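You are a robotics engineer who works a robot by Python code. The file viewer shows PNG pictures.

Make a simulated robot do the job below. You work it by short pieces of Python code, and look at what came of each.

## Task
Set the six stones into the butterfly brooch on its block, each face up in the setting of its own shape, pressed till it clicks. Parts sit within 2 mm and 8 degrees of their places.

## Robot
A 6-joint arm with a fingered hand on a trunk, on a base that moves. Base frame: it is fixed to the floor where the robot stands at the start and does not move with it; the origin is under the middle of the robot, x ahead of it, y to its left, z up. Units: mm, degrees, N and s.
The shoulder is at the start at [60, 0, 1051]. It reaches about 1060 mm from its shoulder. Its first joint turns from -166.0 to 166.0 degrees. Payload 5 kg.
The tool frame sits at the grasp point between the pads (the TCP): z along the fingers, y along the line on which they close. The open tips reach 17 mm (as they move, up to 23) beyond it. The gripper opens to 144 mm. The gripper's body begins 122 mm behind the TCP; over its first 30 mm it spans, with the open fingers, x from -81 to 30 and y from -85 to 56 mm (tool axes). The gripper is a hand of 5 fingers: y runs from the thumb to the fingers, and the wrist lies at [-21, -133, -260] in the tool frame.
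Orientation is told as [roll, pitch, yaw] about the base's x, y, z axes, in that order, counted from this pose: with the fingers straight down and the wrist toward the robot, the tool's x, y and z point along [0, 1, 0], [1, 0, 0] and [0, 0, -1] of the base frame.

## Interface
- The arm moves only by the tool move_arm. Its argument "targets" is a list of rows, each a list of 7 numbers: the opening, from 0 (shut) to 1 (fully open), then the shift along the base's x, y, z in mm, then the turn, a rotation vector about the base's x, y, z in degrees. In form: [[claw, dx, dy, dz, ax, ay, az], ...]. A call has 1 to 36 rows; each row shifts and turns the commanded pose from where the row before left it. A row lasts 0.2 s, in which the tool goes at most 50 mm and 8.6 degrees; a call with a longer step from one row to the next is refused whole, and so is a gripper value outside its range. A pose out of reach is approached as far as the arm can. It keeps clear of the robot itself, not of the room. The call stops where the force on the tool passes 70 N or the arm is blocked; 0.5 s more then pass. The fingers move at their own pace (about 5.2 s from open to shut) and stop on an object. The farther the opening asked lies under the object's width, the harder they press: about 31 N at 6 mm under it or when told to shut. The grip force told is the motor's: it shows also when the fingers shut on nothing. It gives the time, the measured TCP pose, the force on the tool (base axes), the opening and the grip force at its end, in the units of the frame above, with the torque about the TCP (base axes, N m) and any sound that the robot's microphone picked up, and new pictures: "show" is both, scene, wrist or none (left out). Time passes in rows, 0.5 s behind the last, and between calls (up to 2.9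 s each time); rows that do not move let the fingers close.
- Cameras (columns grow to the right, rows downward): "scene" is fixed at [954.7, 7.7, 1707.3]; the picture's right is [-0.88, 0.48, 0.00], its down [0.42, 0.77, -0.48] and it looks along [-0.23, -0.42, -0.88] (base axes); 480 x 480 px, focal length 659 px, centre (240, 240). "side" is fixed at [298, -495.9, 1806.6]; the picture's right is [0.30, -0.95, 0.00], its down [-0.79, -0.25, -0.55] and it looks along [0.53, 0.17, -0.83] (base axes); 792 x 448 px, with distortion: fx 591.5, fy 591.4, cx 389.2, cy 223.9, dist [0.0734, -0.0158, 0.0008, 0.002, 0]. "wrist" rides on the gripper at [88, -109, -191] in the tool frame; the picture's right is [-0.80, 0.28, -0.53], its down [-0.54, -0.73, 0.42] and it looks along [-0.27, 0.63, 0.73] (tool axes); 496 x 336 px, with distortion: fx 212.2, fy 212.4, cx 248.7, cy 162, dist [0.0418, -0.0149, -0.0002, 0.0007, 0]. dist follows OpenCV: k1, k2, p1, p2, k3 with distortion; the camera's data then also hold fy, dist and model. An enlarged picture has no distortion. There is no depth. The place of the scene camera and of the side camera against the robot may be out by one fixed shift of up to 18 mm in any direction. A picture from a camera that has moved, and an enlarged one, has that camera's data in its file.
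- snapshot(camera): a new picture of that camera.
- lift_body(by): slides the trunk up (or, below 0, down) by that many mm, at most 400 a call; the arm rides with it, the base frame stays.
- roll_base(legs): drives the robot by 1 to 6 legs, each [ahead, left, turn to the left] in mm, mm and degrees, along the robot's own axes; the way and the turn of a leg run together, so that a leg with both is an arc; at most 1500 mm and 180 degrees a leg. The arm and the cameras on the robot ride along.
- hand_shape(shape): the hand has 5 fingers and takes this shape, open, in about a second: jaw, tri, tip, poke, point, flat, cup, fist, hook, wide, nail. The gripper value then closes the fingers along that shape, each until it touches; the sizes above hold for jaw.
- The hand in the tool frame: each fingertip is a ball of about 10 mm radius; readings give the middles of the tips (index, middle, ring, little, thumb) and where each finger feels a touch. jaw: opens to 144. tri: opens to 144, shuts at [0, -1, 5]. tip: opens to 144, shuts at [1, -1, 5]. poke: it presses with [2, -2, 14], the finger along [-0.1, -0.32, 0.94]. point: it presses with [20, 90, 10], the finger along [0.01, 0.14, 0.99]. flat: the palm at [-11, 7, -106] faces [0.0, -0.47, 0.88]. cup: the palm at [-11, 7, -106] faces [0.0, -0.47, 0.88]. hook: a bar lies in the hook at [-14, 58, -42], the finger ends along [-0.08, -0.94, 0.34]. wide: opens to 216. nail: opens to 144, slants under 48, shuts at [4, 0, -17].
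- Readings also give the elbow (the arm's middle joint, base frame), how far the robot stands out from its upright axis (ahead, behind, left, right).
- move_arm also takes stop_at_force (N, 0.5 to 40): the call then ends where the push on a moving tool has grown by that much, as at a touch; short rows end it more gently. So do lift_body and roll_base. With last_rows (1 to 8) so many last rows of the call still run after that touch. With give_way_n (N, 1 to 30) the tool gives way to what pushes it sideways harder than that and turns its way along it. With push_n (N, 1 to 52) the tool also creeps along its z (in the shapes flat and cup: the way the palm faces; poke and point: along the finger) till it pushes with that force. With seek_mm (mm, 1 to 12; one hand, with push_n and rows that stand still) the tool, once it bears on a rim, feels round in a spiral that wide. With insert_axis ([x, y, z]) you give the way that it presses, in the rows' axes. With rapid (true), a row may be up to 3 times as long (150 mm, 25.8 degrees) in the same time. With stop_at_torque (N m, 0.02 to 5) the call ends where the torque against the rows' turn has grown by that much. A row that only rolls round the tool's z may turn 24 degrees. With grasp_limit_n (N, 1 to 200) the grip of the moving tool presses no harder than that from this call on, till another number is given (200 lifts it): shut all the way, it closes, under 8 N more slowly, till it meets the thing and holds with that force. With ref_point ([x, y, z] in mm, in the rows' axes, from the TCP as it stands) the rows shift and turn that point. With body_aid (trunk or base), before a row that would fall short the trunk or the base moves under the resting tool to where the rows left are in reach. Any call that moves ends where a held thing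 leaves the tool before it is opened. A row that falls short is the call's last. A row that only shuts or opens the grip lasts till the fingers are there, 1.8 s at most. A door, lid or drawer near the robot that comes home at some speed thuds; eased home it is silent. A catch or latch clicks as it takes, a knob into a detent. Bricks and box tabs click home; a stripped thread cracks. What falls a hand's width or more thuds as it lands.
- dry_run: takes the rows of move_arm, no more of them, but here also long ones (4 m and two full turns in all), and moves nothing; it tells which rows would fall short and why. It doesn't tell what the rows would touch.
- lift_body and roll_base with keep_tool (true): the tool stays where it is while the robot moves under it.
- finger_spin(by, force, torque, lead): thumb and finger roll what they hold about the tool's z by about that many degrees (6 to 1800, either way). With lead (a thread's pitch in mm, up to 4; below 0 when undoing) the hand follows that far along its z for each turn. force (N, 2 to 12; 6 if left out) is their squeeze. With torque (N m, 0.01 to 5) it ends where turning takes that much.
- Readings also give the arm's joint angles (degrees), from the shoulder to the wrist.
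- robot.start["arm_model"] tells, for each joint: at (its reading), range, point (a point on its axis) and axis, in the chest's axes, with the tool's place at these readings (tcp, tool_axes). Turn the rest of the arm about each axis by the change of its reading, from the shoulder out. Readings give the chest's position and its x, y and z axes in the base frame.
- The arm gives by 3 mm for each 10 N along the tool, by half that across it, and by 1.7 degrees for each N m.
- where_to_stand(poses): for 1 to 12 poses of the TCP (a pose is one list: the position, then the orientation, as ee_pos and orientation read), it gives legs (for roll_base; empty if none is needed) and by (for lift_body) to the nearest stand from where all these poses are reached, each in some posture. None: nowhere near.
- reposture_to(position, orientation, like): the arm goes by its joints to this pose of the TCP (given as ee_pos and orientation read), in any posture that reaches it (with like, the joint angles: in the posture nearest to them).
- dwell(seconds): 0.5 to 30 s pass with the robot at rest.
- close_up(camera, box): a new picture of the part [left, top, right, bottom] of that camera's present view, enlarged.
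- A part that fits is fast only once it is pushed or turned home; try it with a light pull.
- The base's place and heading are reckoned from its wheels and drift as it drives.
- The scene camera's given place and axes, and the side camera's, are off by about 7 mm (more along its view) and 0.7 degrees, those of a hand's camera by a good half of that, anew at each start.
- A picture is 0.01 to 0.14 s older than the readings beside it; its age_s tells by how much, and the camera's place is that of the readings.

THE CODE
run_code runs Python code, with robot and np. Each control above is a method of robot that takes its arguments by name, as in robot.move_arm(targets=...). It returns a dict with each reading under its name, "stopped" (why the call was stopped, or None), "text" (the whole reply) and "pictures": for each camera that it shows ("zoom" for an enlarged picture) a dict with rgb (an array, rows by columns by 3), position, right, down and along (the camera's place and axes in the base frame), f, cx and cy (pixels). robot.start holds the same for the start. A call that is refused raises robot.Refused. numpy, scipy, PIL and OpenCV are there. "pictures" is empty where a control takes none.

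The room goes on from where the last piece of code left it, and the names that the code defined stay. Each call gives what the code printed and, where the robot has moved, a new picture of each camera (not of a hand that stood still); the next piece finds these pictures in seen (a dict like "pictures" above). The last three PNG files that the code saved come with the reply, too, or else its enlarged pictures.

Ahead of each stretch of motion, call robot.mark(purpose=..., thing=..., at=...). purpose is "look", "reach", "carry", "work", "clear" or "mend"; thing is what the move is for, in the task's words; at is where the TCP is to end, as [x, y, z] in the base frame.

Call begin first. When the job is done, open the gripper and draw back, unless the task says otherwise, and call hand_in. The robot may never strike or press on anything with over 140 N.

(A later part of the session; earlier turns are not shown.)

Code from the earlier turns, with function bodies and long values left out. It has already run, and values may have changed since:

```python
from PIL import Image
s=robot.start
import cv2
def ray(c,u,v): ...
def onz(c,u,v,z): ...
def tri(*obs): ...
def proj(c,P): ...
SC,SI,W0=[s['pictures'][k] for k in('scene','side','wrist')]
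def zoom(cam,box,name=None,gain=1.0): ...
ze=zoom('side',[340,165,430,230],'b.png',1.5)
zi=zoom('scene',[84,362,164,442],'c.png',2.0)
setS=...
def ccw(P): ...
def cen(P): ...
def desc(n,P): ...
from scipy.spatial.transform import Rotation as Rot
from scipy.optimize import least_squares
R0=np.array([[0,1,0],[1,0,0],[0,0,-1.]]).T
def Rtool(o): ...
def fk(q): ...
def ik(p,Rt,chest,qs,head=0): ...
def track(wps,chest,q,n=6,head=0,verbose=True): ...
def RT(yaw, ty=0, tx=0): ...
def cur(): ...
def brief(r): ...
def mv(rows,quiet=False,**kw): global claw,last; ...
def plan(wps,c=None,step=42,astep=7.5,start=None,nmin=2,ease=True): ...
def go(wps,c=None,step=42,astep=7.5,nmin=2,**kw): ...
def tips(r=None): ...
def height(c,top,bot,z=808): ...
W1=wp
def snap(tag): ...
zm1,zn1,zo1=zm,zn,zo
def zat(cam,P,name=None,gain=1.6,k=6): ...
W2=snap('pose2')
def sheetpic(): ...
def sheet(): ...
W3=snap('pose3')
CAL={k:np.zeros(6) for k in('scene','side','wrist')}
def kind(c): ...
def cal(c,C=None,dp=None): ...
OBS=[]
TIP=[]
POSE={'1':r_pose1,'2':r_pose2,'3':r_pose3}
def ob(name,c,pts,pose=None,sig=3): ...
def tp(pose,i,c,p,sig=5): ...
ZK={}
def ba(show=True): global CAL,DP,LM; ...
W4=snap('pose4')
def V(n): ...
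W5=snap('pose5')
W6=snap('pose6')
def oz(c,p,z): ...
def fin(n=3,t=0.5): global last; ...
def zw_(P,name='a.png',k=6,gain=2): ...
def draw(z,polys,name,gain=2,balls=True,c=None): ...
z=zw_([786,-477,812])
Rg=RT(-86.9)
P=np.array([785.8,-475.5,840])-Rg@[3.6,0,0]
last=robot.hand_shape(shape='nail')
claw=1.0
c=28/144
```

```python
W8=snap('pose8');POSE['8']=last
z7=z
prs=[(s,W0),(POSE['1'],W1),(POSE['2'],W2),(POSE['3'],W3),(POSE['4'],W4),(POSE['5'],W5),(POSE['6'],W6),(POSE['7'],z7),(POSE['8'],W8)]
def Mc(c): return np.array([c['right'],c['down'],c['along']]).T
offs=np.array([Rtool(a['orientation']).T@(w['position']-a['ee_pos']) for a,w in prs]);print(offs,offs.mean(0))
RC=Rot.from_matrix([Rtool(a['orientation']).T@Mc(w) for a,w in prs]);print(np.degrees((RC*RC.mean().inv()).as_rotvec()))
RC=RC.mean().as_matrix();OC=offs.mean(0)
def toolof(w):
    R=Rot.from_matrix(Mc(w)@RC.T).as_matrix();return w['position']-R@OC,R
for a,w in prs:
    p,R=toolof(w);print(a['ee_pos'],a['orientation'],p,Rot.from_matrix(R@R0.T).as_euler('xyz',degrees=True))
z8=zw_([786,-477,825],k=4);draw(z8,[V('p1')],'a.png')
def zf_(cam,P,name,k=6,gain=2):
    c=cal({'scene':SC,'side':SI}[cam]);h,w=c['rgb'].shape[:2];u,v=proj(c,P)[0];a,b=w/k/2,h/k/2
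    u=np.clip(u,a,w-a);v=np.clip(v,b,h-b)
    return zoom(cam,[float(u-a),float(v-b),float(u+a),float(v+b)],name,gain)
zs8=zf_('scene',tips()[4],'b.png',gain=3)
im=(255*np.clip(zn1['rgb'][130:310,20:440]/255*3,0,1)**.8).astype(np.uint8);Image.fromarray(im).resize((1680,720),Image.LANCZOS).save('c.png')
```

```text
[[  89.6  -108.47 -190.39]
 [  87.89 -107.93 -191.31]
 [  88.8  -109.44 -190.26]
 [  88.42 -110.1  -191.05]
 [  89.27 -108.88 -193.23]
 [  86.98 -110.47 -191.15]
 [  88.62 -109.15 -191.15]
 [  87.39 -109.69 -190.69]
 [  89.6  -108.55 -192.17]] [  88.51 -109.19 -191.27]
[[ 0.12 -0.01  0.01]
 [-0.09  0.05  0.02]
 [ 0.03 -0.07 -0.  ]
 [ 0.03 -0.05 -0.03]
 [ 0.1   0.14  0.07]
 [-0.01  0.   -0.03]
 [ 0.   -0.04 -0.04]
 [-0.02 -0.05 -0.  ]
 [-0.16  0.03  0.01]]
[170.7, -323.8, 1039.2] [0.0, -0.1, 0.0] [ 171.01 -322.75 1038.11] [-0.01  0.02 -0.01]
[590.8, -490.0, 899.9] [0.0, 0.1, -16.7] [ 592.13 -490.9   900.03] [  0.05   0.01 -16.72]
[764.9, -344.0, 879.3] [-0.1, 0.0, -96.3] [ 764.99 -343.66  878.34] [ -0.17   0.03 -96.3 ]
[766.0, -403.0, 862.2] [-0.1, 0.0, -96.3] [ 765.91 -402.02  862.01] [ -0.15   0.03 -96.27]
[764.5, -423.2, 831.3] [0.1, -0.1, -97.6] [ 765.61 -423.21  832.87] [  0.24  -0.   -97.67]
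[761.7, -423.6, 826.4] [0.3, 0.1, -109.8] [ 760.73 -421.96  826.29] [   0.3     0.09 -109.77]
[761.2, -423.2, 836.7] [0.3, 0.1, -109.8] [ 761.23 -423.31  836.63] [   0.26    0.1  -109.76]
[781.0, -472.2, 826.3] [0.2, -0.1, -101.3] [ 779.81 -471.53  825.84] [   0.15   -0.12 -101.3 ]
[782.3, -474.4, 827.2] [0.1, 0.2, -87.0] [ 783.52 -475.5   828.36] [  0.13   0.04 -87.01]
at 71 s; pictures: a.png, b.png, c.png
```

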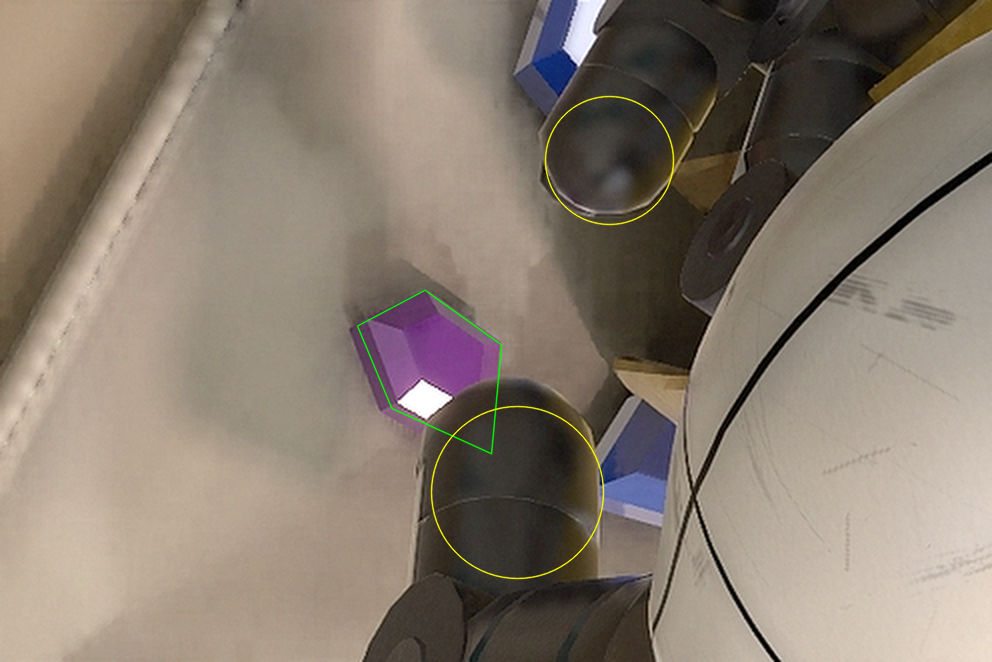

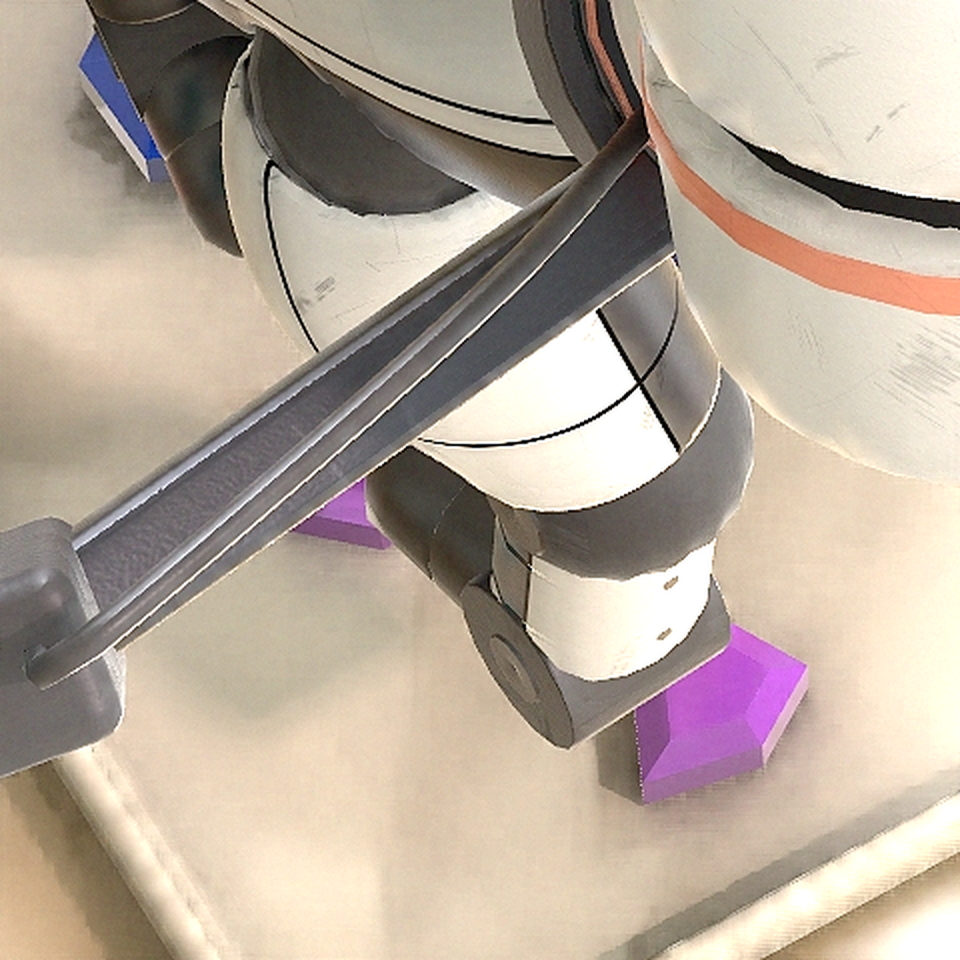

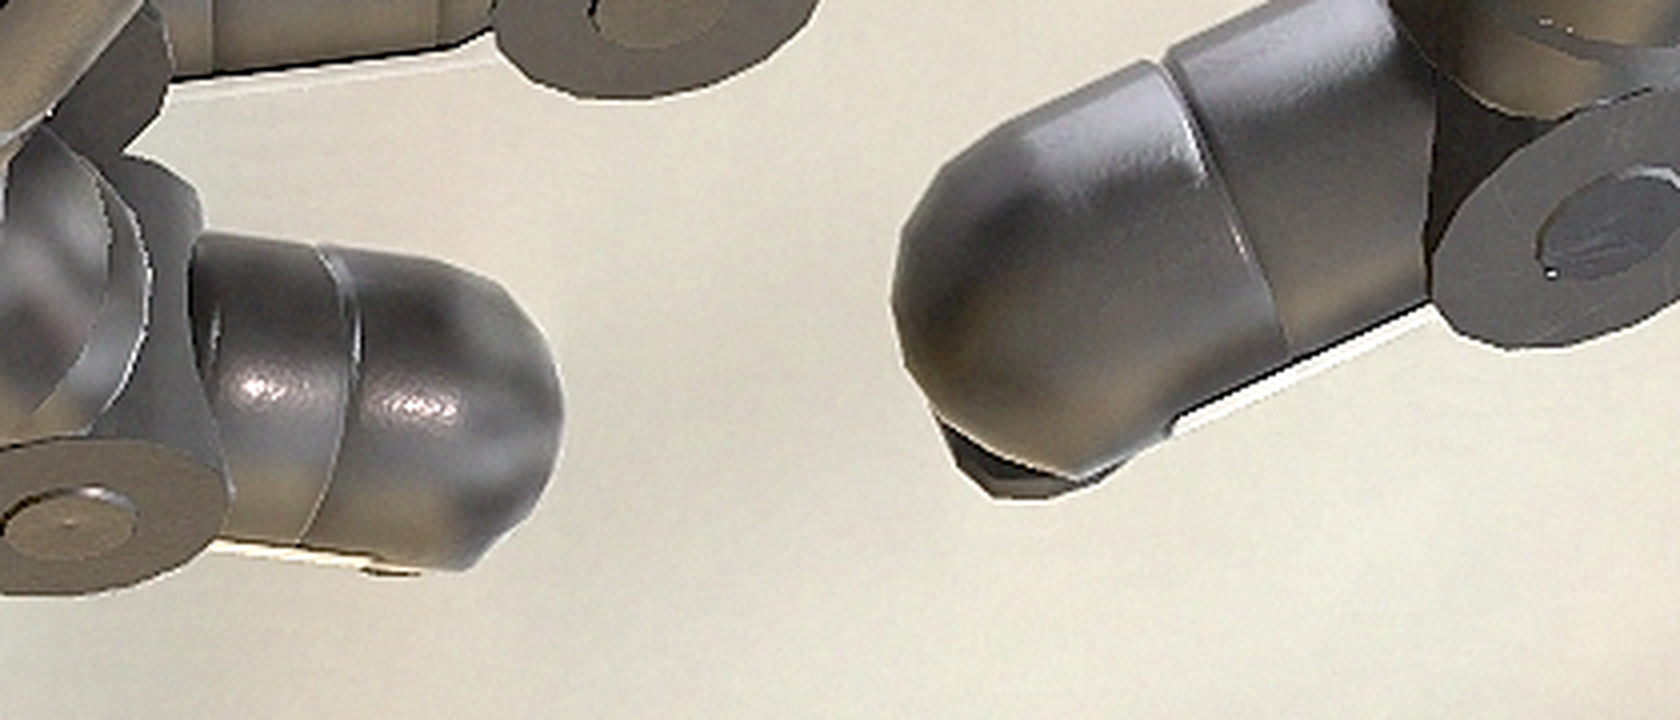

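```python
def est():
    w=robot.snapshot(camera='wrist')['pictures']['wrist'];p,R=toolof(w)
    return (p+np.array(last['ee_pos']))/2,R
def cur():
    return est()
def wcam(c,p,R,C=None):
    x=(C or CAL)['wrist'];M=R@RC;M2=M@Rot.from_rotvec(np.radians(x[3:])).as_matrix()
    d=dict(c);d.update(position=p+R@OC+M@x[:3],right=M2[:,0],down=M2[:,1],along=M2[:,2]);return d
Rg=RT(-86.9);P=np.array([785.8,-475.5,809])-Rg@[3.4,0,0]
go([(P,Rg)],c=20/144,step=4,stop_at_force=3)
mv([[claw,0,0,-1,0,0,0]]*12,stop_at_force=1.5)
fin(1);print(last['text']);print(est())
z9=zw_([786,-477,812]);POSE['9']=last;draw(z9,[V('p1')],'a.png',c=wcam(z9,*est()))
```

```text
{'stopped': None, 'ee_pos': [782.2, -476.6, 809.2], 'orientation': [0.1, 0.2, -87.0], 'wrist_force': [-0.7, -0.1, 0.8], 'gripper_width': 20.1, 'gripper_force': 0.1, 'joint angles': [33.4, 32.4, 0.0, 101.9, -67.0, 41.2, 87.5]} tips [3.7, 21.4, -15.0] [2.9, -19.9, -18.4]
{'stopped': "stopped in row 10: the force on the tool changed by as much as was asked; the commanded pose now lies on the row's line, as far along as the tool got", 'ee_pos': [782.0, -477.3, 799.6], 'orientation': [0.1, 0.2, -87.0], 'wrist_force': [-0.5, 0.1, -0.9], 'gripper_width': 21.5, 'gripper_force': 0.1, 'joint angles': [33.5, 33.3, 0.0, 102.0, -68.0, 40.5, 89.1]} tips [3.0, 21.9, -15.0] [2.4, -22.3, -18.7]
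   > stopped in row 10: the force on the tool changed by as much as was asked; the commanded pose now lies on the row's line, as far along as the tool got
75.4 [[3.4, 21.8, -14.8], [-12.3, -4.9, -67.2], [-36.9, -10.4, -78.9], [-52.4, -11.6, -88.2], [2.4, -22.3, -18.7]] 21.2 0.0 [-0.04, -0.04, 0.43]
clock: 75.4
ee_pos: [782.0, -477.4, 799.6]
orientation: [0.1, 0.2, -87.0]
wrist_force: [-0.4, -0.4, 0.3]
mean force: [-0.04, -0.04, 0.43]
moment: [-0.03, -0.01, -0.03]
gripper_width: 21.2
gripper_force: 0.0
shape: nail
fingertips: [[3.4, 21.8, -14.8], [-12.3, -4.9, -67.2], [-36.9, -10.4, -78.9], [-52.4, -11.6, -88.2], [2.4, -22.3, -18.7]]
touch: [[9.0, 16.3, -5.5], -, -, -, -]
joint angles: [33.5, 33.3, 0.0, 102.0, -68.0, 40.5, 89.1]
elbow: [488.5, -171.8, 1324.2]
trunk travel left (down, up): [-460.0, 130.0]
robot x, y, heading: [242.3, -47.7, 0.2]
stands out: [640.0, 319.0, 319.0, 513.0]
chest position: [239.1, -47.9, 1050.2]
chest axes: [[1.0, 0.0033, -0.001], [-0.0033, 1.0, 0.0007], [0.001, -0.0007, 1.0]]
(array([ 781.85, -476.95,  799.81]), array([[ 1.  ,  0.05,  0.  ],
       [ 0.05, -1.  ,  0.  ],
       [ 0.  , -0.  , -1.  ]]))
at 75 s; pictures: scene, wrist, side, a.png
```

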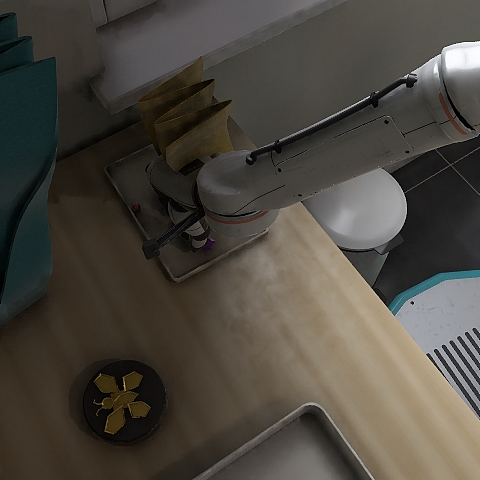

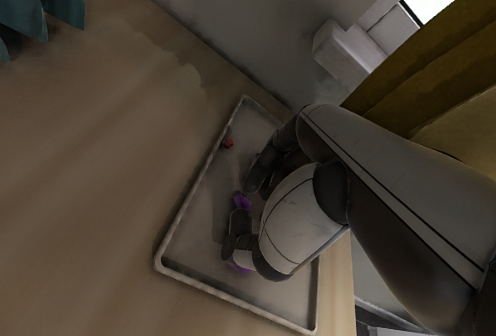

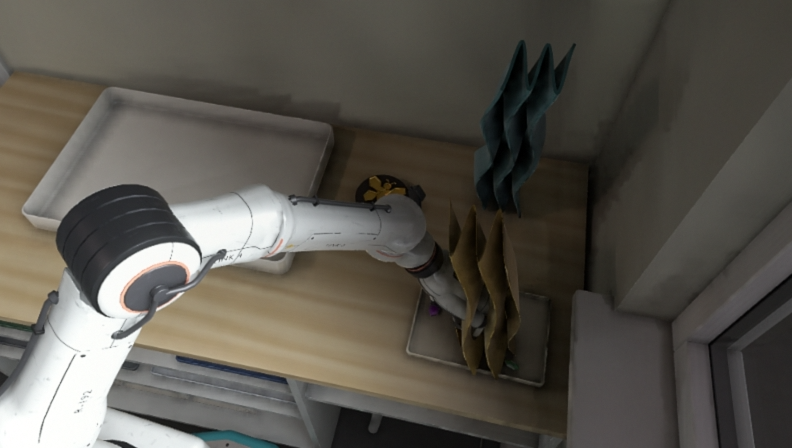

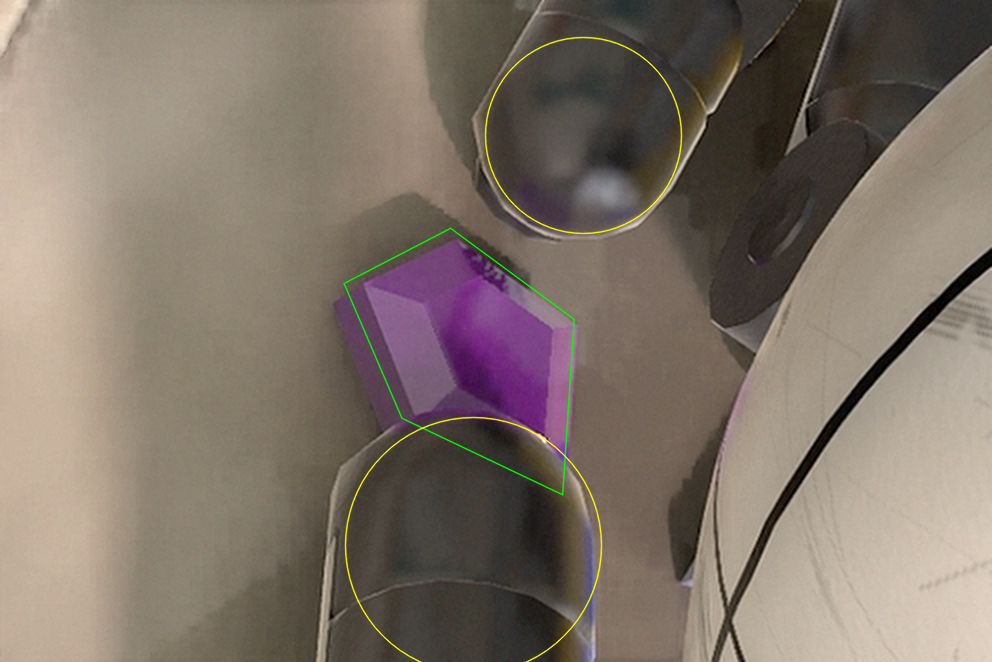

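```python
ob('p1',z9,[None,(579,326),(458,238),(364,286),(418,417)],'9');ob('p1',z8,[None,(503,344),(427,292),(366,326),(399,410)],'8')
mv([[claw,0,1.0,0.7,0,0,0]]+[[0,0,0,0,0,0,0]]*4,grasp_limit_n=5)
fin(1)
z=zw_([786,-477,812]);draw(z,[V('p1')],'a.png',c=wcam(z,*est()))
print(last['text'])
```

```text
{'stopped': None, 'ee_pos': [783.1, -475.8, 801.8], 'orientation': [0.1, 0.2, -87.0], 'wrist_force': [0.3, 0.2, 0.5], 'gripper_width': 10.9, 'gripper_force': 5.2, 'joint angles': [33.4, 33.2, 0.0, 102.0, -67.8, 40.7, 88.9]} tips [3.7, 15.5, -15.7] [3.0, -17.2, -18.0]
   > mean force: [0.09, -0.1, 0.5]
   > touch: [[-1.1, 8.1, -8.2], -, -, -, [-1.3, -9.3, -6.7]]
77.9 [[3.7, 15.5, -15.7], [-11.4, -5.1, -79.7], [-35.5, -8.2, -89.4], [-52.3, -8.6, -98.2], [3.0, -17.2, -18.0]] 10.9 5.4 [0.3, -0.37, 1.07]
clock: 77.9
ee_pos: [783.0, -475.8, 801.8]
orientation: [0.1, 0.2, -87.0]
wrist_force: [-0.3, -0.1, 0.5]
mean force: [0.3, -0.37, 1.07]
moment: [0.03, 0.01, 0.03]
gripper_width: 10.9
gripper_force: 5.4
shape: nail
fingertips: [[3.7, 15.5, -15.7], [-11.4, -5.1, -79.7], [-35.5, -8.2, -89.4], [-52.3, -8.6, -98.2], [3.0, -17.2, -18.0]]
touch: [[-1.2, 7.8, -8.0], -, -, -, [-2.6, -9.2, -6.7]]
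joint angles: [33.4, 33.2, 0.0, 102.0, -67.8, 40.7, 88.9]
elbow: [488.5, -171.8, 1324.2]
trunk travel left (down, up): [-460.0, 130.0]
robot x, y, heading: [242.3, -47.7, 0.2]
stands out: [641.0, 319.0, 319.0, 507.0]
chest position: [239.0, -47.9, 1050.2]
chest axes: [[1.0, 0.0033, -0.001], [-0.0033, 1.0, 0.0007], [0.001, -0.0006, 1.0]]
at 78 s; pictures: scene, wrist, side, a.png
```

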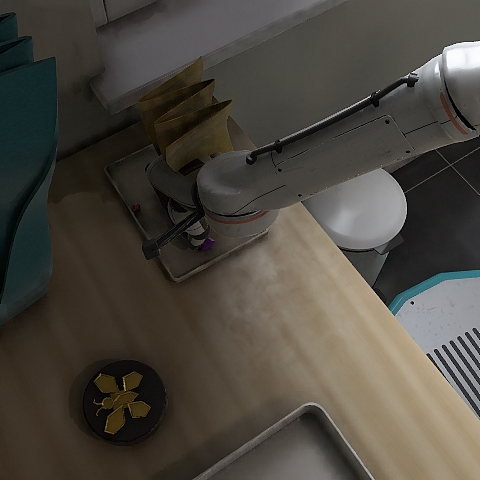

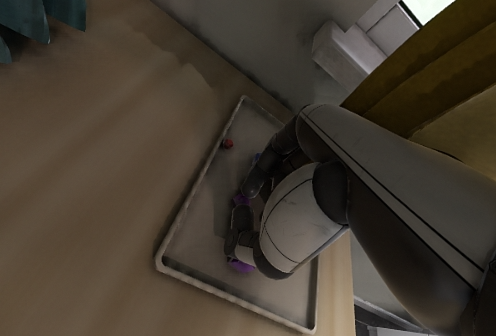

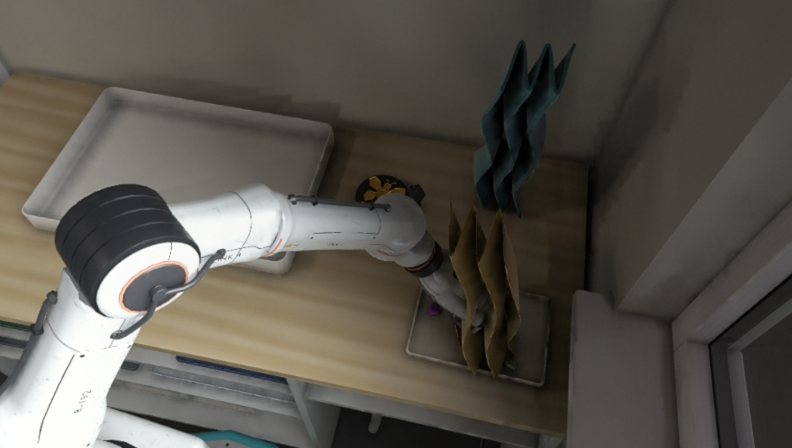

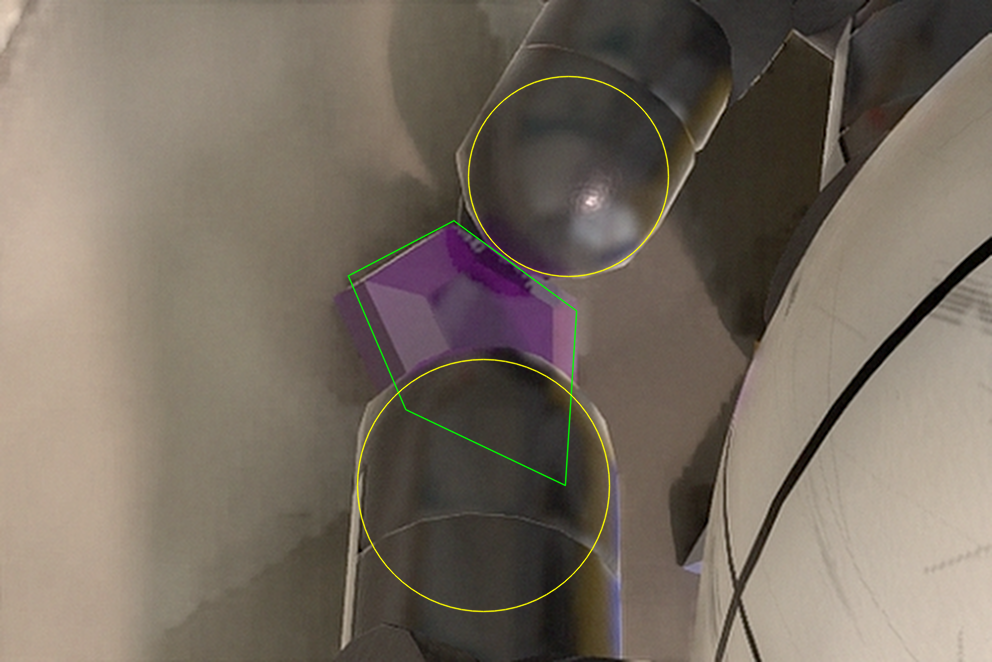

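```python
pg,Rgr=est();zgrip=z
robot.mark(purpose='carry',thing='purple stone (left lower wing)',at=[963,-234,826])
mv([[0,0,0,3,0,0,0],[0,0,0,6,0,0,0],[0,0,0,8,0,0,0],[0,0,0,8,0,0,0]])
zlift=zw_(est()[0]+[3,-1,10],'a.png')
PW={}
for o in OBS:
    if o[3]: PW[o[3]]=o[1]
POSE.pop('5',None)
tp('8',0,z8,(608,150),4);tp('9',0,z9,(585,137),5)
def pose0(k):
    p,R=toolof(PW[k]);return (p+np.array(POSE[k]['ee_pos']))/2,R
def ba(show=True):
    global CAL,LM,DP
    for o in OBS:
        if o[3]: PW[o[3]]=o[1]
    names=sorted({o[0] for o in OBS});names=[n for n in names if sum(o[0]==n for o in OBS)>1]
    ps=sorted(PW);P0={k:pose0(k) for k in ps}
    L0=np.array([LM[n] if n in LM else tri(*[(cal(o[1]),*o[2]) for o in OBS if o[0]==n])[0] for n in names])
    groups={}
    for o in OBS:
        if o[0] in names: groups.setdefault(id(o[1]),[]).append(o)
    G=[(g[0][1],g[0][3],[names.index(o[0]) for o in g],np.array([o[2] for o in g]),np.array([[o[4]] for o in g])) for g in groups.values()]
    def unpack(x): return {k:x[6*i:6*i+6] for i,k in enumerate(('scene','side','wrist'))},{p:x[18+6*i:24+6*i] for i,p in enumerate(ps)},x[18+6*len(ps):].reshape(-1,3)
    flat=[[i for i,n in enumerate(names) if n.split('_')[0] in g] for g in(('p1','p2','b1','b2','g'),('RU','RL','LL','LU','H','B'))]
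    tk=[kind(t[2]) for t in TIP]
    def f(x):
        C,D,L=unpack(x);res=[]
        T={k:(P0[k][0]+D[k][:3],Rot.from_rotvec(np.radians(D[k][3:])).as_matrix()@P0[k][1]) for k in ps}
        for c,k,ix,uv,sg in G: res.append(((proj(wcam(c,*T[k],C) if k else cal(c,C),L[ix])-uv)/sg).ravel())
        for (k,i,c,uv,sg),kk in zip(TIP,tk):
            P=T[k][0]+T[k][1]@POSE[k]['fingertips'][i]
            res.append((proj(wcam(c,*T[k],C) if kk=='wrist' else cal(c,C),P)[0]-uv)/sg)
        for k in C: res.append(C[k]/(np.array([4,4,6,.5,.5,.5]) if k=='wrist' else np.array([11,11,14,.7,.7,.7])))
        for p in D: res.append(D[p]/np.array([.5,.5,.5,.12,.12,.12]))
        for j,fl in enumerate(flat):
            res.append((L[fl,2]-L[fl,2].mean())/.1)
            if j in ZK: res.append([(L[fl,2].mean()-ZK[j])/.6])
        return np.concatenate(res)
    x0=np.r_[np.concatenate([CAL[k] for k in('scene','side','wrist')]),np.zeros(6*len(ps)),L0.ravel()]
    r=least_squares(f,x0,loss='soft_l1',f_scale=2,max_nfev=25)
    CAL,DP,L=unpack(r.x);LM=dict(zip(names,L))
    if show:
        print('rms',np.sqrt(np.mean(r.fun**2)),'max',np.abs(r.fun).max());print(CAL);print(DP)
        n0=sum(len(g) for g in groups.values())*2;print('tip res',r.fun[n0:n0+2*len(TIP)])
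        print('z',[L[fl,2].mean() for fl in flat])
ZK[0]=810.8
ba()
```

```text
{'stopped': None, 'ee_pos': [780.1, -476.5, 825.8], 'orientation': [0.1, 0.2, -87.0], 'wrist_force': [-0.1, -0.1, -0.3], 'gripper_width': 11.0, 'gripper_force': 5.0, 'joint angles': [33.4, 30.5, 0.0, 102.2, -65.4, 42.3, 84.9]} tips [3.7, 15.5, -15.7] [3.0, -17.2, -18.0]
   > touch: [[-0.2, 8.3, -8.1], -, -, -, [-2.2, -9.6, -6.9]]
rms 0.6042611804469459 max 2.5394223310630273
{'scene': array([-0.8 ,  2.95,  0.94, -0.12,  0.81, -1.05]), 'side': array([-3.12,  3.03, -3.32, -0.21, -0.37, -0.2 ]), 'wrist': array([ 6.41,  0.59, -4.25,  0.16,  0.29,  0.32])}
{'1': array([-0.17,  0.3 , -0.12,  0.02,  0.02,  0.01]), '2': array([-0.02, -0.55,  0.3 , -0.04, -0.02,  0.02]), '3': array([-0.11, -0.2 ,  0.12, -0.02, -0.02, -0.04]), '4': array([-0.38, -0.08,  0.19, -0.  ,  0.01,  0.  ]), '6': array([-0.2 ,  0.71, -0.28,  0.04,  0.03,  0.  ]), '7': array([ 0.68,  0.06, -0.18, -0.01, -0.  ,  0.01]), '8': array([ 0.17, -0.39,  0.11, -0.  , -0.01, -0.01]), '9': array([ 0.12,  0.19, -0.1 , -0.01,  0.01,  0.01])}
tip res [-1.11  0.24  0.57 -0.43  0.15 -0.53 -0.26 -0.17  0.6  -0.39 -0.21 -0.37 -0.07  0.    0.02  0.72  0.25 -0.36 -0.34  0.89]
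z [np.float64(810.7522825198619), np.float64(831.0434599996962)]
at 79 s; pictures: scene, wrist, side, a.png
```

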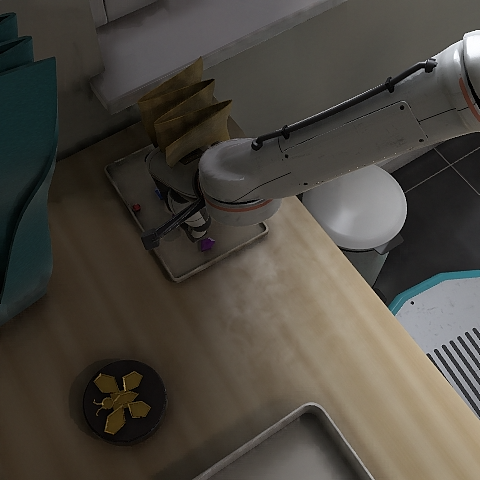

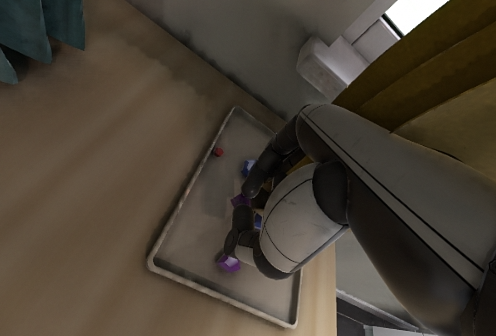

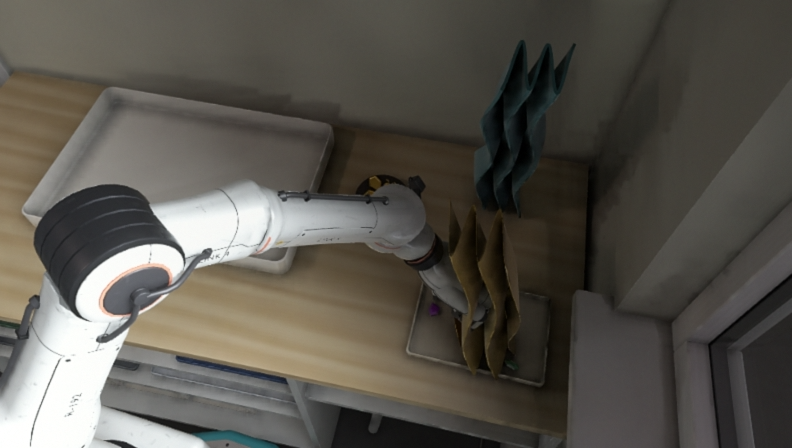

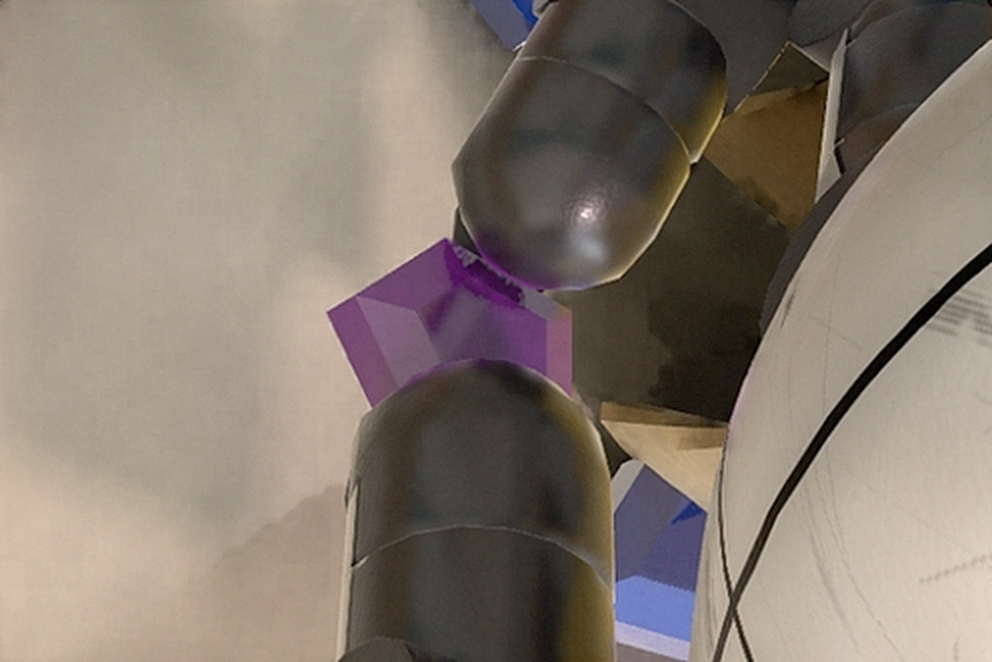

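```python
def inset(P,d):
    P=np.array(P)[:,:2];E=np.roll(P,-1,0)-P;N=np.c_[-E[:,1],E[:,0]]/np.linalg.norm(E,axis=1)[:,None];b=(N*P).sum(1)+d
    return np.array([np.linalg.solve(N[[i-1,i]],b[[i-1,i]]) for i in range(len(P))])
def fit2(A,B):
    A=np.array(A)[:,:2];B=np.array(B)[:,:2];a,b=A-A.mean(0),B-B.mean(0)
    th=np.arctan2((a[:,0]*b[:,1]-a[:,1]*b[:,0]).sum(),(a*b).sum());R=np.array([[np.cos(th),-np.sin(th)],[np.sin(th),np.cos(th)]])
    return np.degrees(th),R,B.mean(0)-R@A.mean(0),np.sqrt(((a@R.T-b)**2).sum(1).mean())
def z3d(P,z): return np.c_[np.array(P)[:,:2],np.full(len(P),z)]
for a,b in(('p1','LL'),('p1','RL'),('p2','RL'),('b1','RU'),('b1','LU')):
    print(a,b,[(d,round(fit2(V(a),inset(ccw(V(b)),d))[0],1),round(fit2(V(a),inset(ccw(V(b)),d))[3],2)) for d in(1.3,1.5,1.7)])
th,R2,t2,_=fit2(V('p1'),inset(ccw(V('LL')),1.5))
pgx=np.array([782.3,-475.9]);tgt=R2@pgx+t2;yaw=-87+th;print(tgt,yaw)
wps=[([850,-400,885],RT(-35)),([935,-275,875],RT(40)),([*tgt,840],RT(yaw))]
rows=plan(wps,c=0);print(len(rows),robot.dry_run(targets=rows)['text'])
chest=np.array([239,-47.8,1050.2])
q=track([[782,-476,826,-87],[815,-440,865,-60],[850,-400,885,-35],[880,-360,885,-10],[910,-315,880,15],[935,-275,875,40],[*tgt,840,yaw]],chest,np.array(last['joint angles']),n=3)
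```

```text
p1 LL [(1.3, np.float64(157.5), np.float64(0.89)), (1.5, np.float64(157.5), np.float64(0.66)), (1.7, np.float64(157.5), np.float64(0.46))]
p1 RL [(1.3, np.float64(-122.4), np.float64(2.37)), (1.5, np.float64(-122.4), np.float64(2.27)), (1.7, np.float64(-122.4), np.float64(2.2))]
p2 RL [(1.3, np.float64(4.9), np.float64(0.76)), (1.5, np.float64(4.8), np.float64(0.52)), (1.7, np.float64(4.8), np.float64(0.32))]
b1 RU [(1.3, np.float64(-136.3), np.float64(0.77)), (1.5, np.float64(-136.3), np.float64(0.55)), (1.7, np.float64(-136.3), np.float64(0.39))]
b1 LU [(1.3, np.float64(-33.1), np.float64(1.38)), (1.5, np.float64(-33.1), np.float64(1.25)), (1.7, np.float64(-33.1), np.float64(1.16))]
[ 961.02 -235.05] 70.5395352629931
22 every row is in reach
fingertips at the last pose, as now bent (base frame): [[964.0, -220.0, 856.0], [972.0, -244.0, 920.0], [993.0, -254.0, 930.0], [1009.0, -259.0, 938.0], [954.0, -250.0, 858.0]]
[815, -440, 865, -60] [ 34.  24.   0. 106. -51.  26.  58.] 0.0 0.0
[850, -400, 885, -35] [ 34.  22.   0. 105.  -6.  18.  -3.] 0.0 0.0
[880, -360, 885, -10] [ 35.  25.   0. 100.  30.  28. -62.] 0.0 0.0
[910, -315, 880, 15] [ 33.  32.   0.  91.  33.  46. -92.] 0.0 0.0
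[935, -275, 875, 40] [  31.   40.    0.   78.   25.   66. -112.] 0.0 0.0
[np.float64(961.0236604325626), np.float64(-235.0454182098705), 840, np.float64(70.5395352629931)] [  27.   57.    0.   55.   10.   92. -136.] 0.0 0.0
at 79 s; pictures: scene, wrist, side
```

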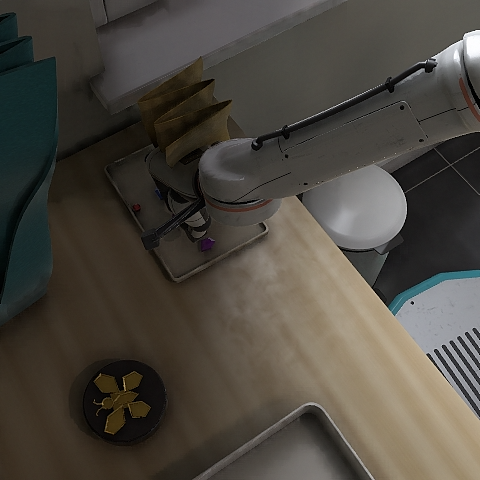

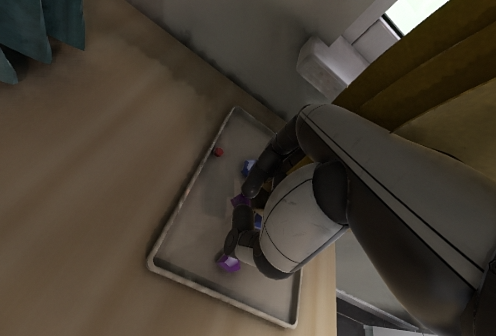

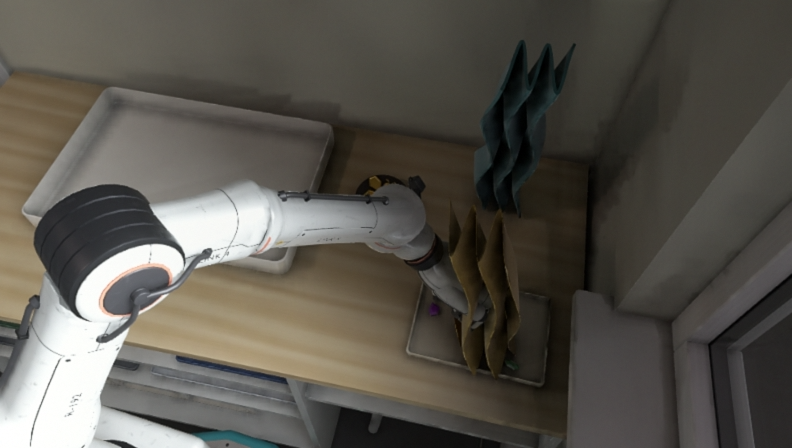

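```python
go(wps,c=0,astep=6.5)
POSE['10']=last;p,R=est()
C=p+R@[3,0,-5]
a10=zw_(C+[0,0,-5],'a.png',k=4,gain=1.6);b10=zf_('scene',C+[10,-15,-5],'b.png',k=6,gain=2);c10=zf_('side',C+[10,-15,-5],'c.png',k=8,gain=1.6)
```

```text
{'stopped': None, 'ee_pos': [962.4, -234.6, 839.5], 'orientation': [0.2, 0.1, 70.6], 'wrist_force': [0.6, 0.2, 0.4], 'gripper_width': 9.1, 'gripper_force': 4.9, 'joint angles': [26.7, 57.0, 0.0, 53.8, 9.9, 92.8, -136.1]} tips [4.7, 15.0, -15.0] [3.0, -17.2, -18.0]
   > touch: [[-1.4, 8.1, -6.6], -, -, -, [-2.5, -9.3, -6.8]]
at 85 s; pictures: scene, wrist, side, a.png, b.png, c.png
```

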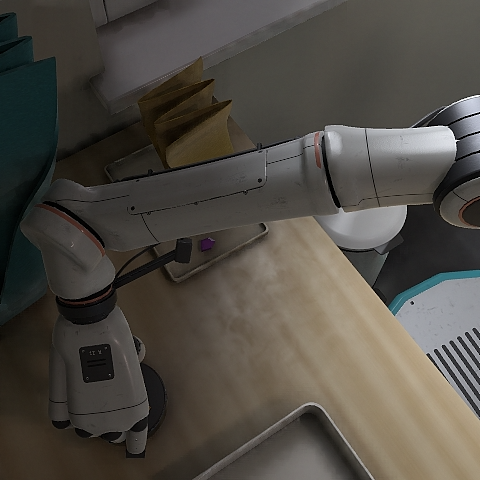

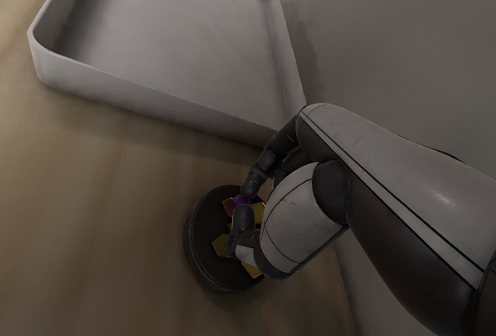

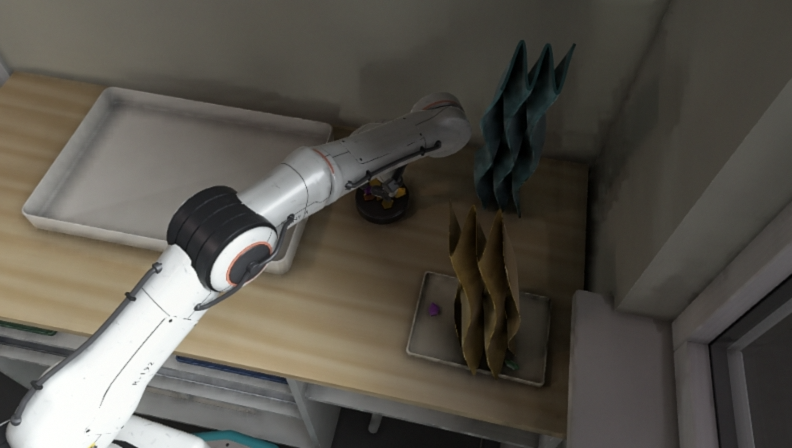

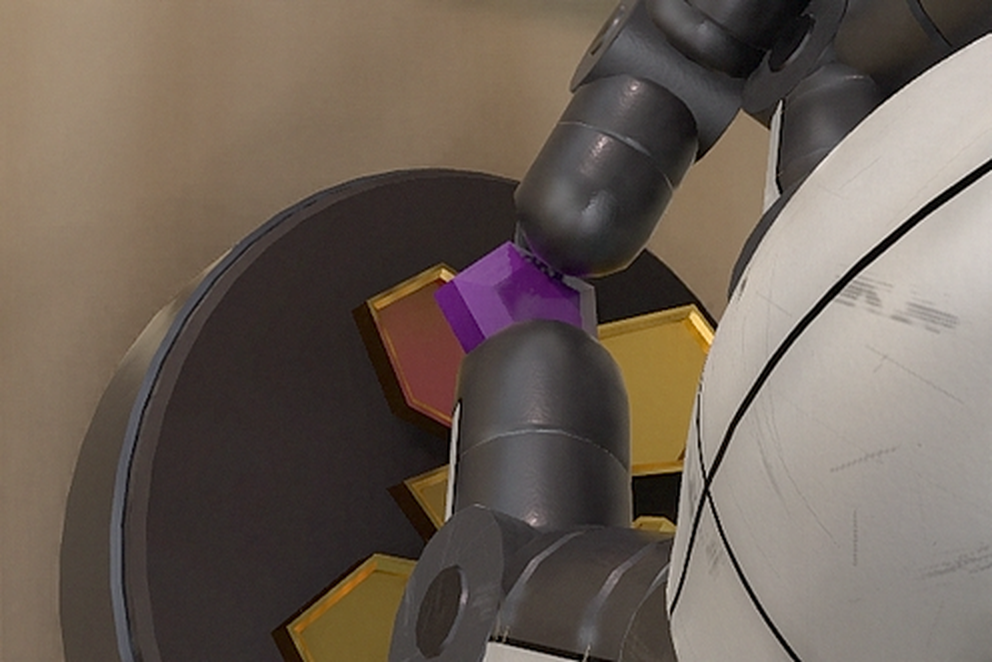

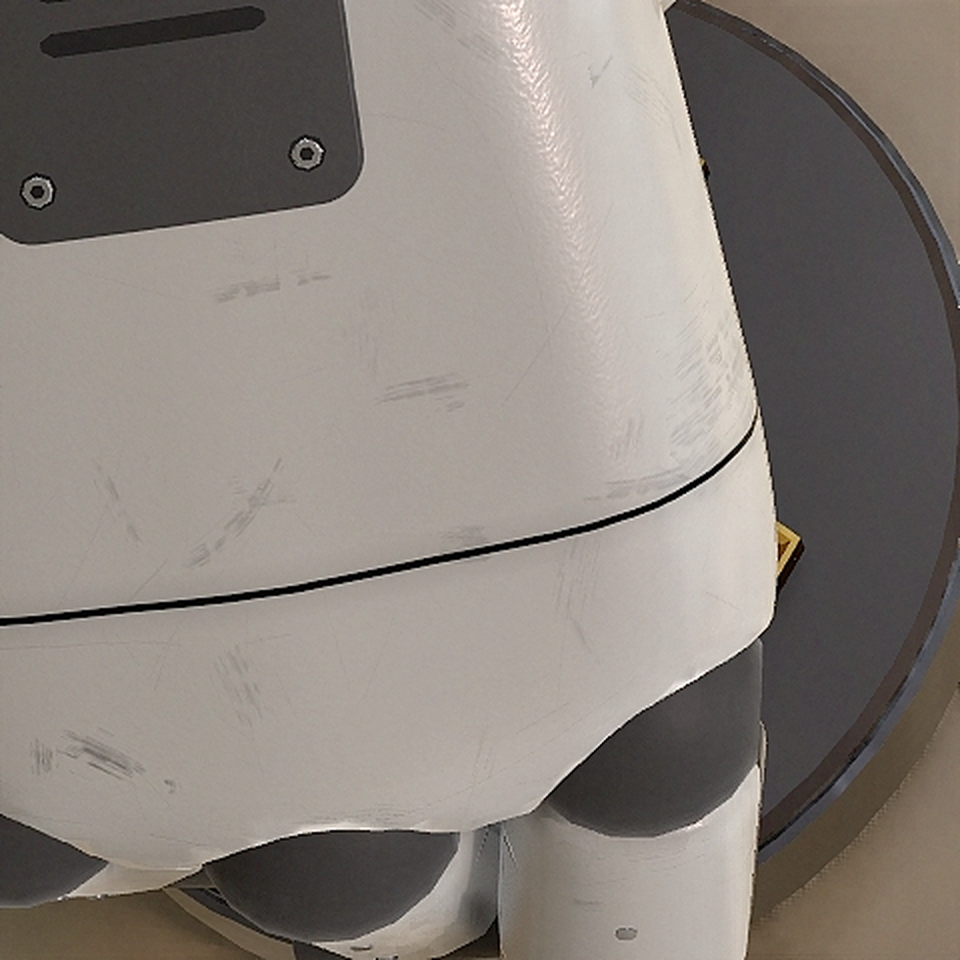

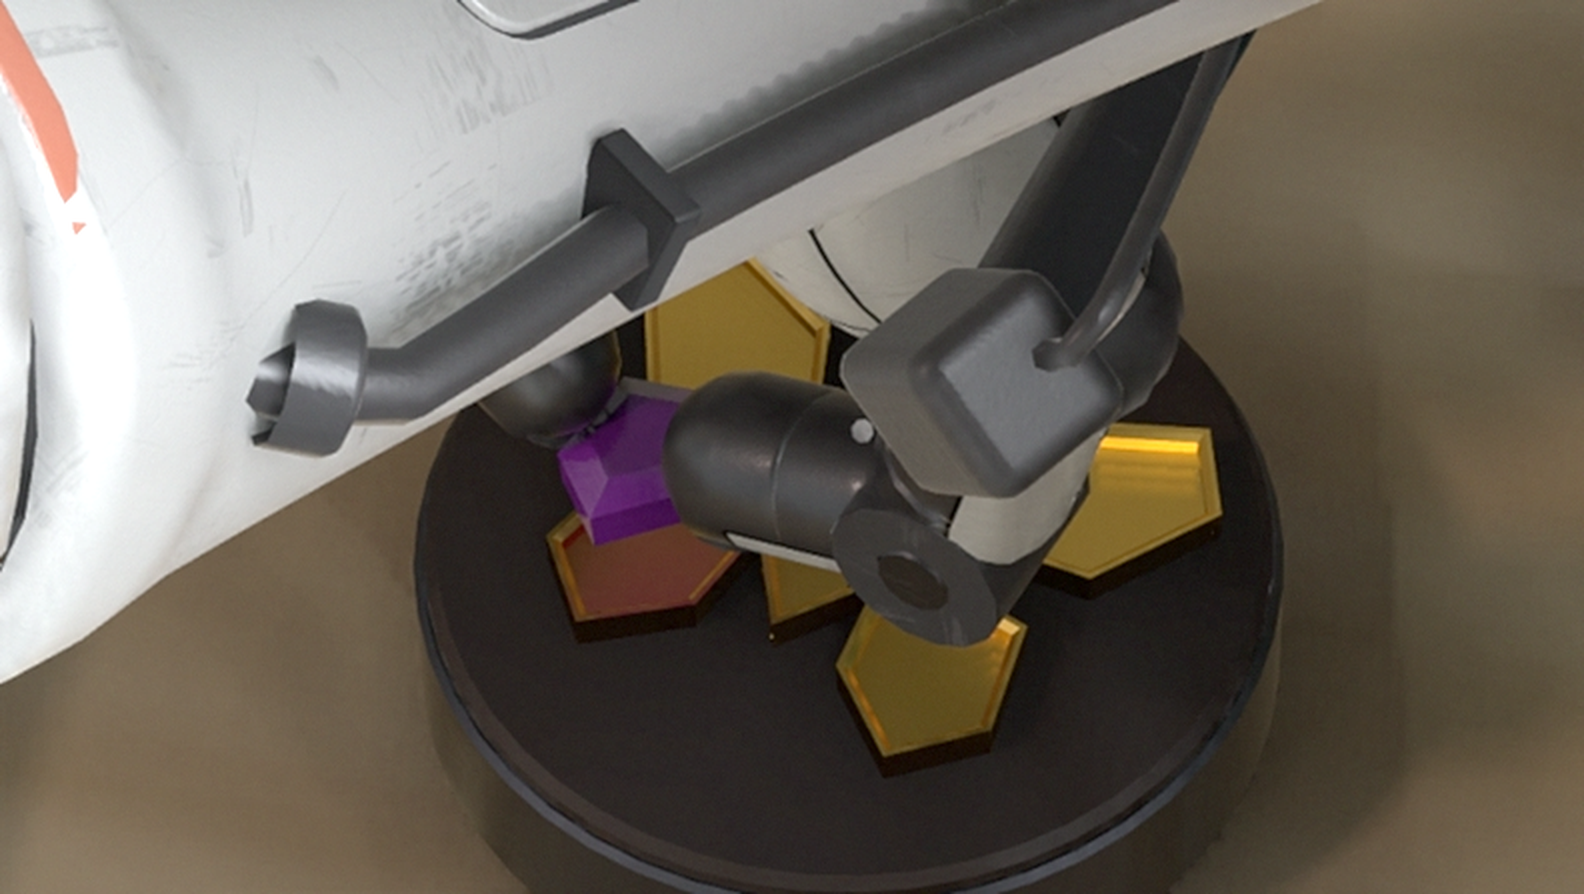

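```python
ob('LL',a10,[None,(410,404),(366,301),(443,263)],'10');ob('RL',a10,[None,None,None,(286,626),(375,553)],'10');ob('LU',a10,[None,None,(694,303)],'10')
ob('B',zi,setS['B']);ob('B',a10,[None,None,None,(404,481)],'10');ob('B',ze,[None,None,None,(687,491)])
ba()
ZR=np.mean([LM[f'LL_{i}'][2] for i in range(5)])
def SETP(k): return z3d(ccw([oz(zi,p,ZR) for p in setS[k]]),ZR) if k=='B' else z3d(ccw(V(k)),ZR)
for a,b in(('p1','LL'),('p2','RL'),('b1','RU')): print([(d,round(fit2(V(a),inset(SETP(b),d))[3],2)) for d in(1.7,1.8,1.9,2.0,2.1,2.2)])
HG=5.4;HC=2.7;INS=1.95
def model(k):
    P=inset(SETP(k),INS);c=cen(P);P=P-c;m={}
    for i,p in enumerate(P): m[f'b{i}']=np.r_[p,0];m[f't{i}']=np.r_[p,HG];m[f'c{i}']=np.r_[p*.6,HG+HC]
    return m,c
def posef(k):
    p,R=pose0(k);return p+DP[k][:3],Rot.from_rotvec(np.radians(DP[k][3:])).as_matrix()@R
def stonefit(k,obs,z0,sz=1,st=2,x0=None):
    m,c=model(k)
    def f(x):
        R=Rot.from_euler('zxy',x[[5,3,4]],degrees=True).as_matrix();res=[(x[2]-z0)/sz,x[3]/st,x[4]/st]
        for cam,d in obs:
            for n,uv in d.items(): res+=list((proj(cam,R@m[n]+x[:3])[0]*2-uv)/2.5)
        return res
    r=least_squares(f,np.r_[c,z0,0,0,0] if x0 is None else x0);x=r.x
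    print('stone',x,'off',x[:2]-c,'height over rim',round(x[2]-ZR,2),'rms',round(np.sqrt(np.mean(r.fun**2)),2),'sd',np.sqrt(np.diag(np.linalg.inv(r.jac.T@r.jac))))
    return x
def spolys(k,x):
    m,c=model(k);R=Rot.from_euler('zxy',x[[5,3,4]],degrees=True).as_matrix();n=len(m)//3
    return [np.array([R@m[f'{a}{i}']+x[:3] for i in range(n)]) for a in 'btc']
p,R=posef('10');wc=wcam(a10,p,R);print(p)
x=stonefit('LL',[(wc,dict(b3=(434,294),t3=(454,281),t2=(513,241),t1=(595,287))),(cal(c10),dict(t2=(557,458),t3=(590,515),b3=(594,544),t1=(622,378)))],p[2]+4.3)
draw(a10,spolys('LL',x)+[SETP('LL')],'a.png',c=wc,balls=False,gain=1.6);draw(c10,spolys('LL',x)+[SETP('LL')],'b.png',balls=False,gain=1.6)
```

```text
rms 0.590086376205017 max 2.540105531513215
{'scene': array([-1.81,  1.25,  0.31, -0.22,  0.86, -0.95]), 'side': array([-3.17,  4.37, -4.45, -0.12, -0.34, -0.08]), 'wrist': array([ 6.59,  0.63, -3.84,  0.17,  0.25,  0.41])}
{'1': array([-0.24,  0.36, -0.14,  0.02,  0.02,  0.01]), '10': array([-0.13,  0.07, -0.09, -0.  ,  0.  ,  0.01]), '2': array([ 0.08, -0.56,  0.37, -0.03, -0.02,  0.01]), '3': array([-0.08, -0.21,  0.12, -0.03, -0.02, -0.04]), '4': array([-0.35, -0.09,  0.19, -0.  ,  0.01,  0.  ]), '6': array([-0.14,  0.67, -0.26,  0.04,  0.02,  0.01]), '7': array([ 0.68,  0.05, -0.17, -0.01, -0.  ,  0.01]), '8': array([ 0.15, -0.41,  0.12, -0.  , -0.01, -0.01]), '9': array([ 0.13,  0.16, -0.08, -0.01,  0.01,  0.01])}
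tip res [-1.22  0.21  0.4  -0.55  0.2  -0.5  -0.41  0.21  0.65 -0.33 -0.16 -0.26 -0.03  0.09  0.07  0.81  0.31 -0.34 -0.28  0.93]
z [np.float64(810.7397560701672), np.float64(831.5972165701734)]
[(1.7, np.float64(0.46)), (1.8, np.float64(0.39)), (1.9, np.float64(0.35)), (2.0, np.float64(0.36)), (2.1, np.float64(0.41)), (2.2, np.float64(0.49))]
[(1.7, np.float64(0.34)), (1.8, np.float64(0.27)), (1.9, np.float64(0.26)), (2.0, np.float64(0.31)), (2.1, np.float64(0.4)), (2.2, np.float64(0.5))]
[(1.7, np.float64(0.39)), (1.8, np.float64(0.36)), (1.9, np.float64(0.38)), (2.0, np.float64(0.44)), (2.1, np.float64(0.52)), (2.2, np.float64(0.63))]
[ 963.67 -234.84  840.14]
stone [ 960.96 -233.82  842.82   -1.91    0.37    6.47] off [2.81 0.83] height over rim 11.22 rms 0.91 sd [0.51 0.31 0.75 1.63 1.16 0.78]
at 85 s; pictures: a.png, b.png
```

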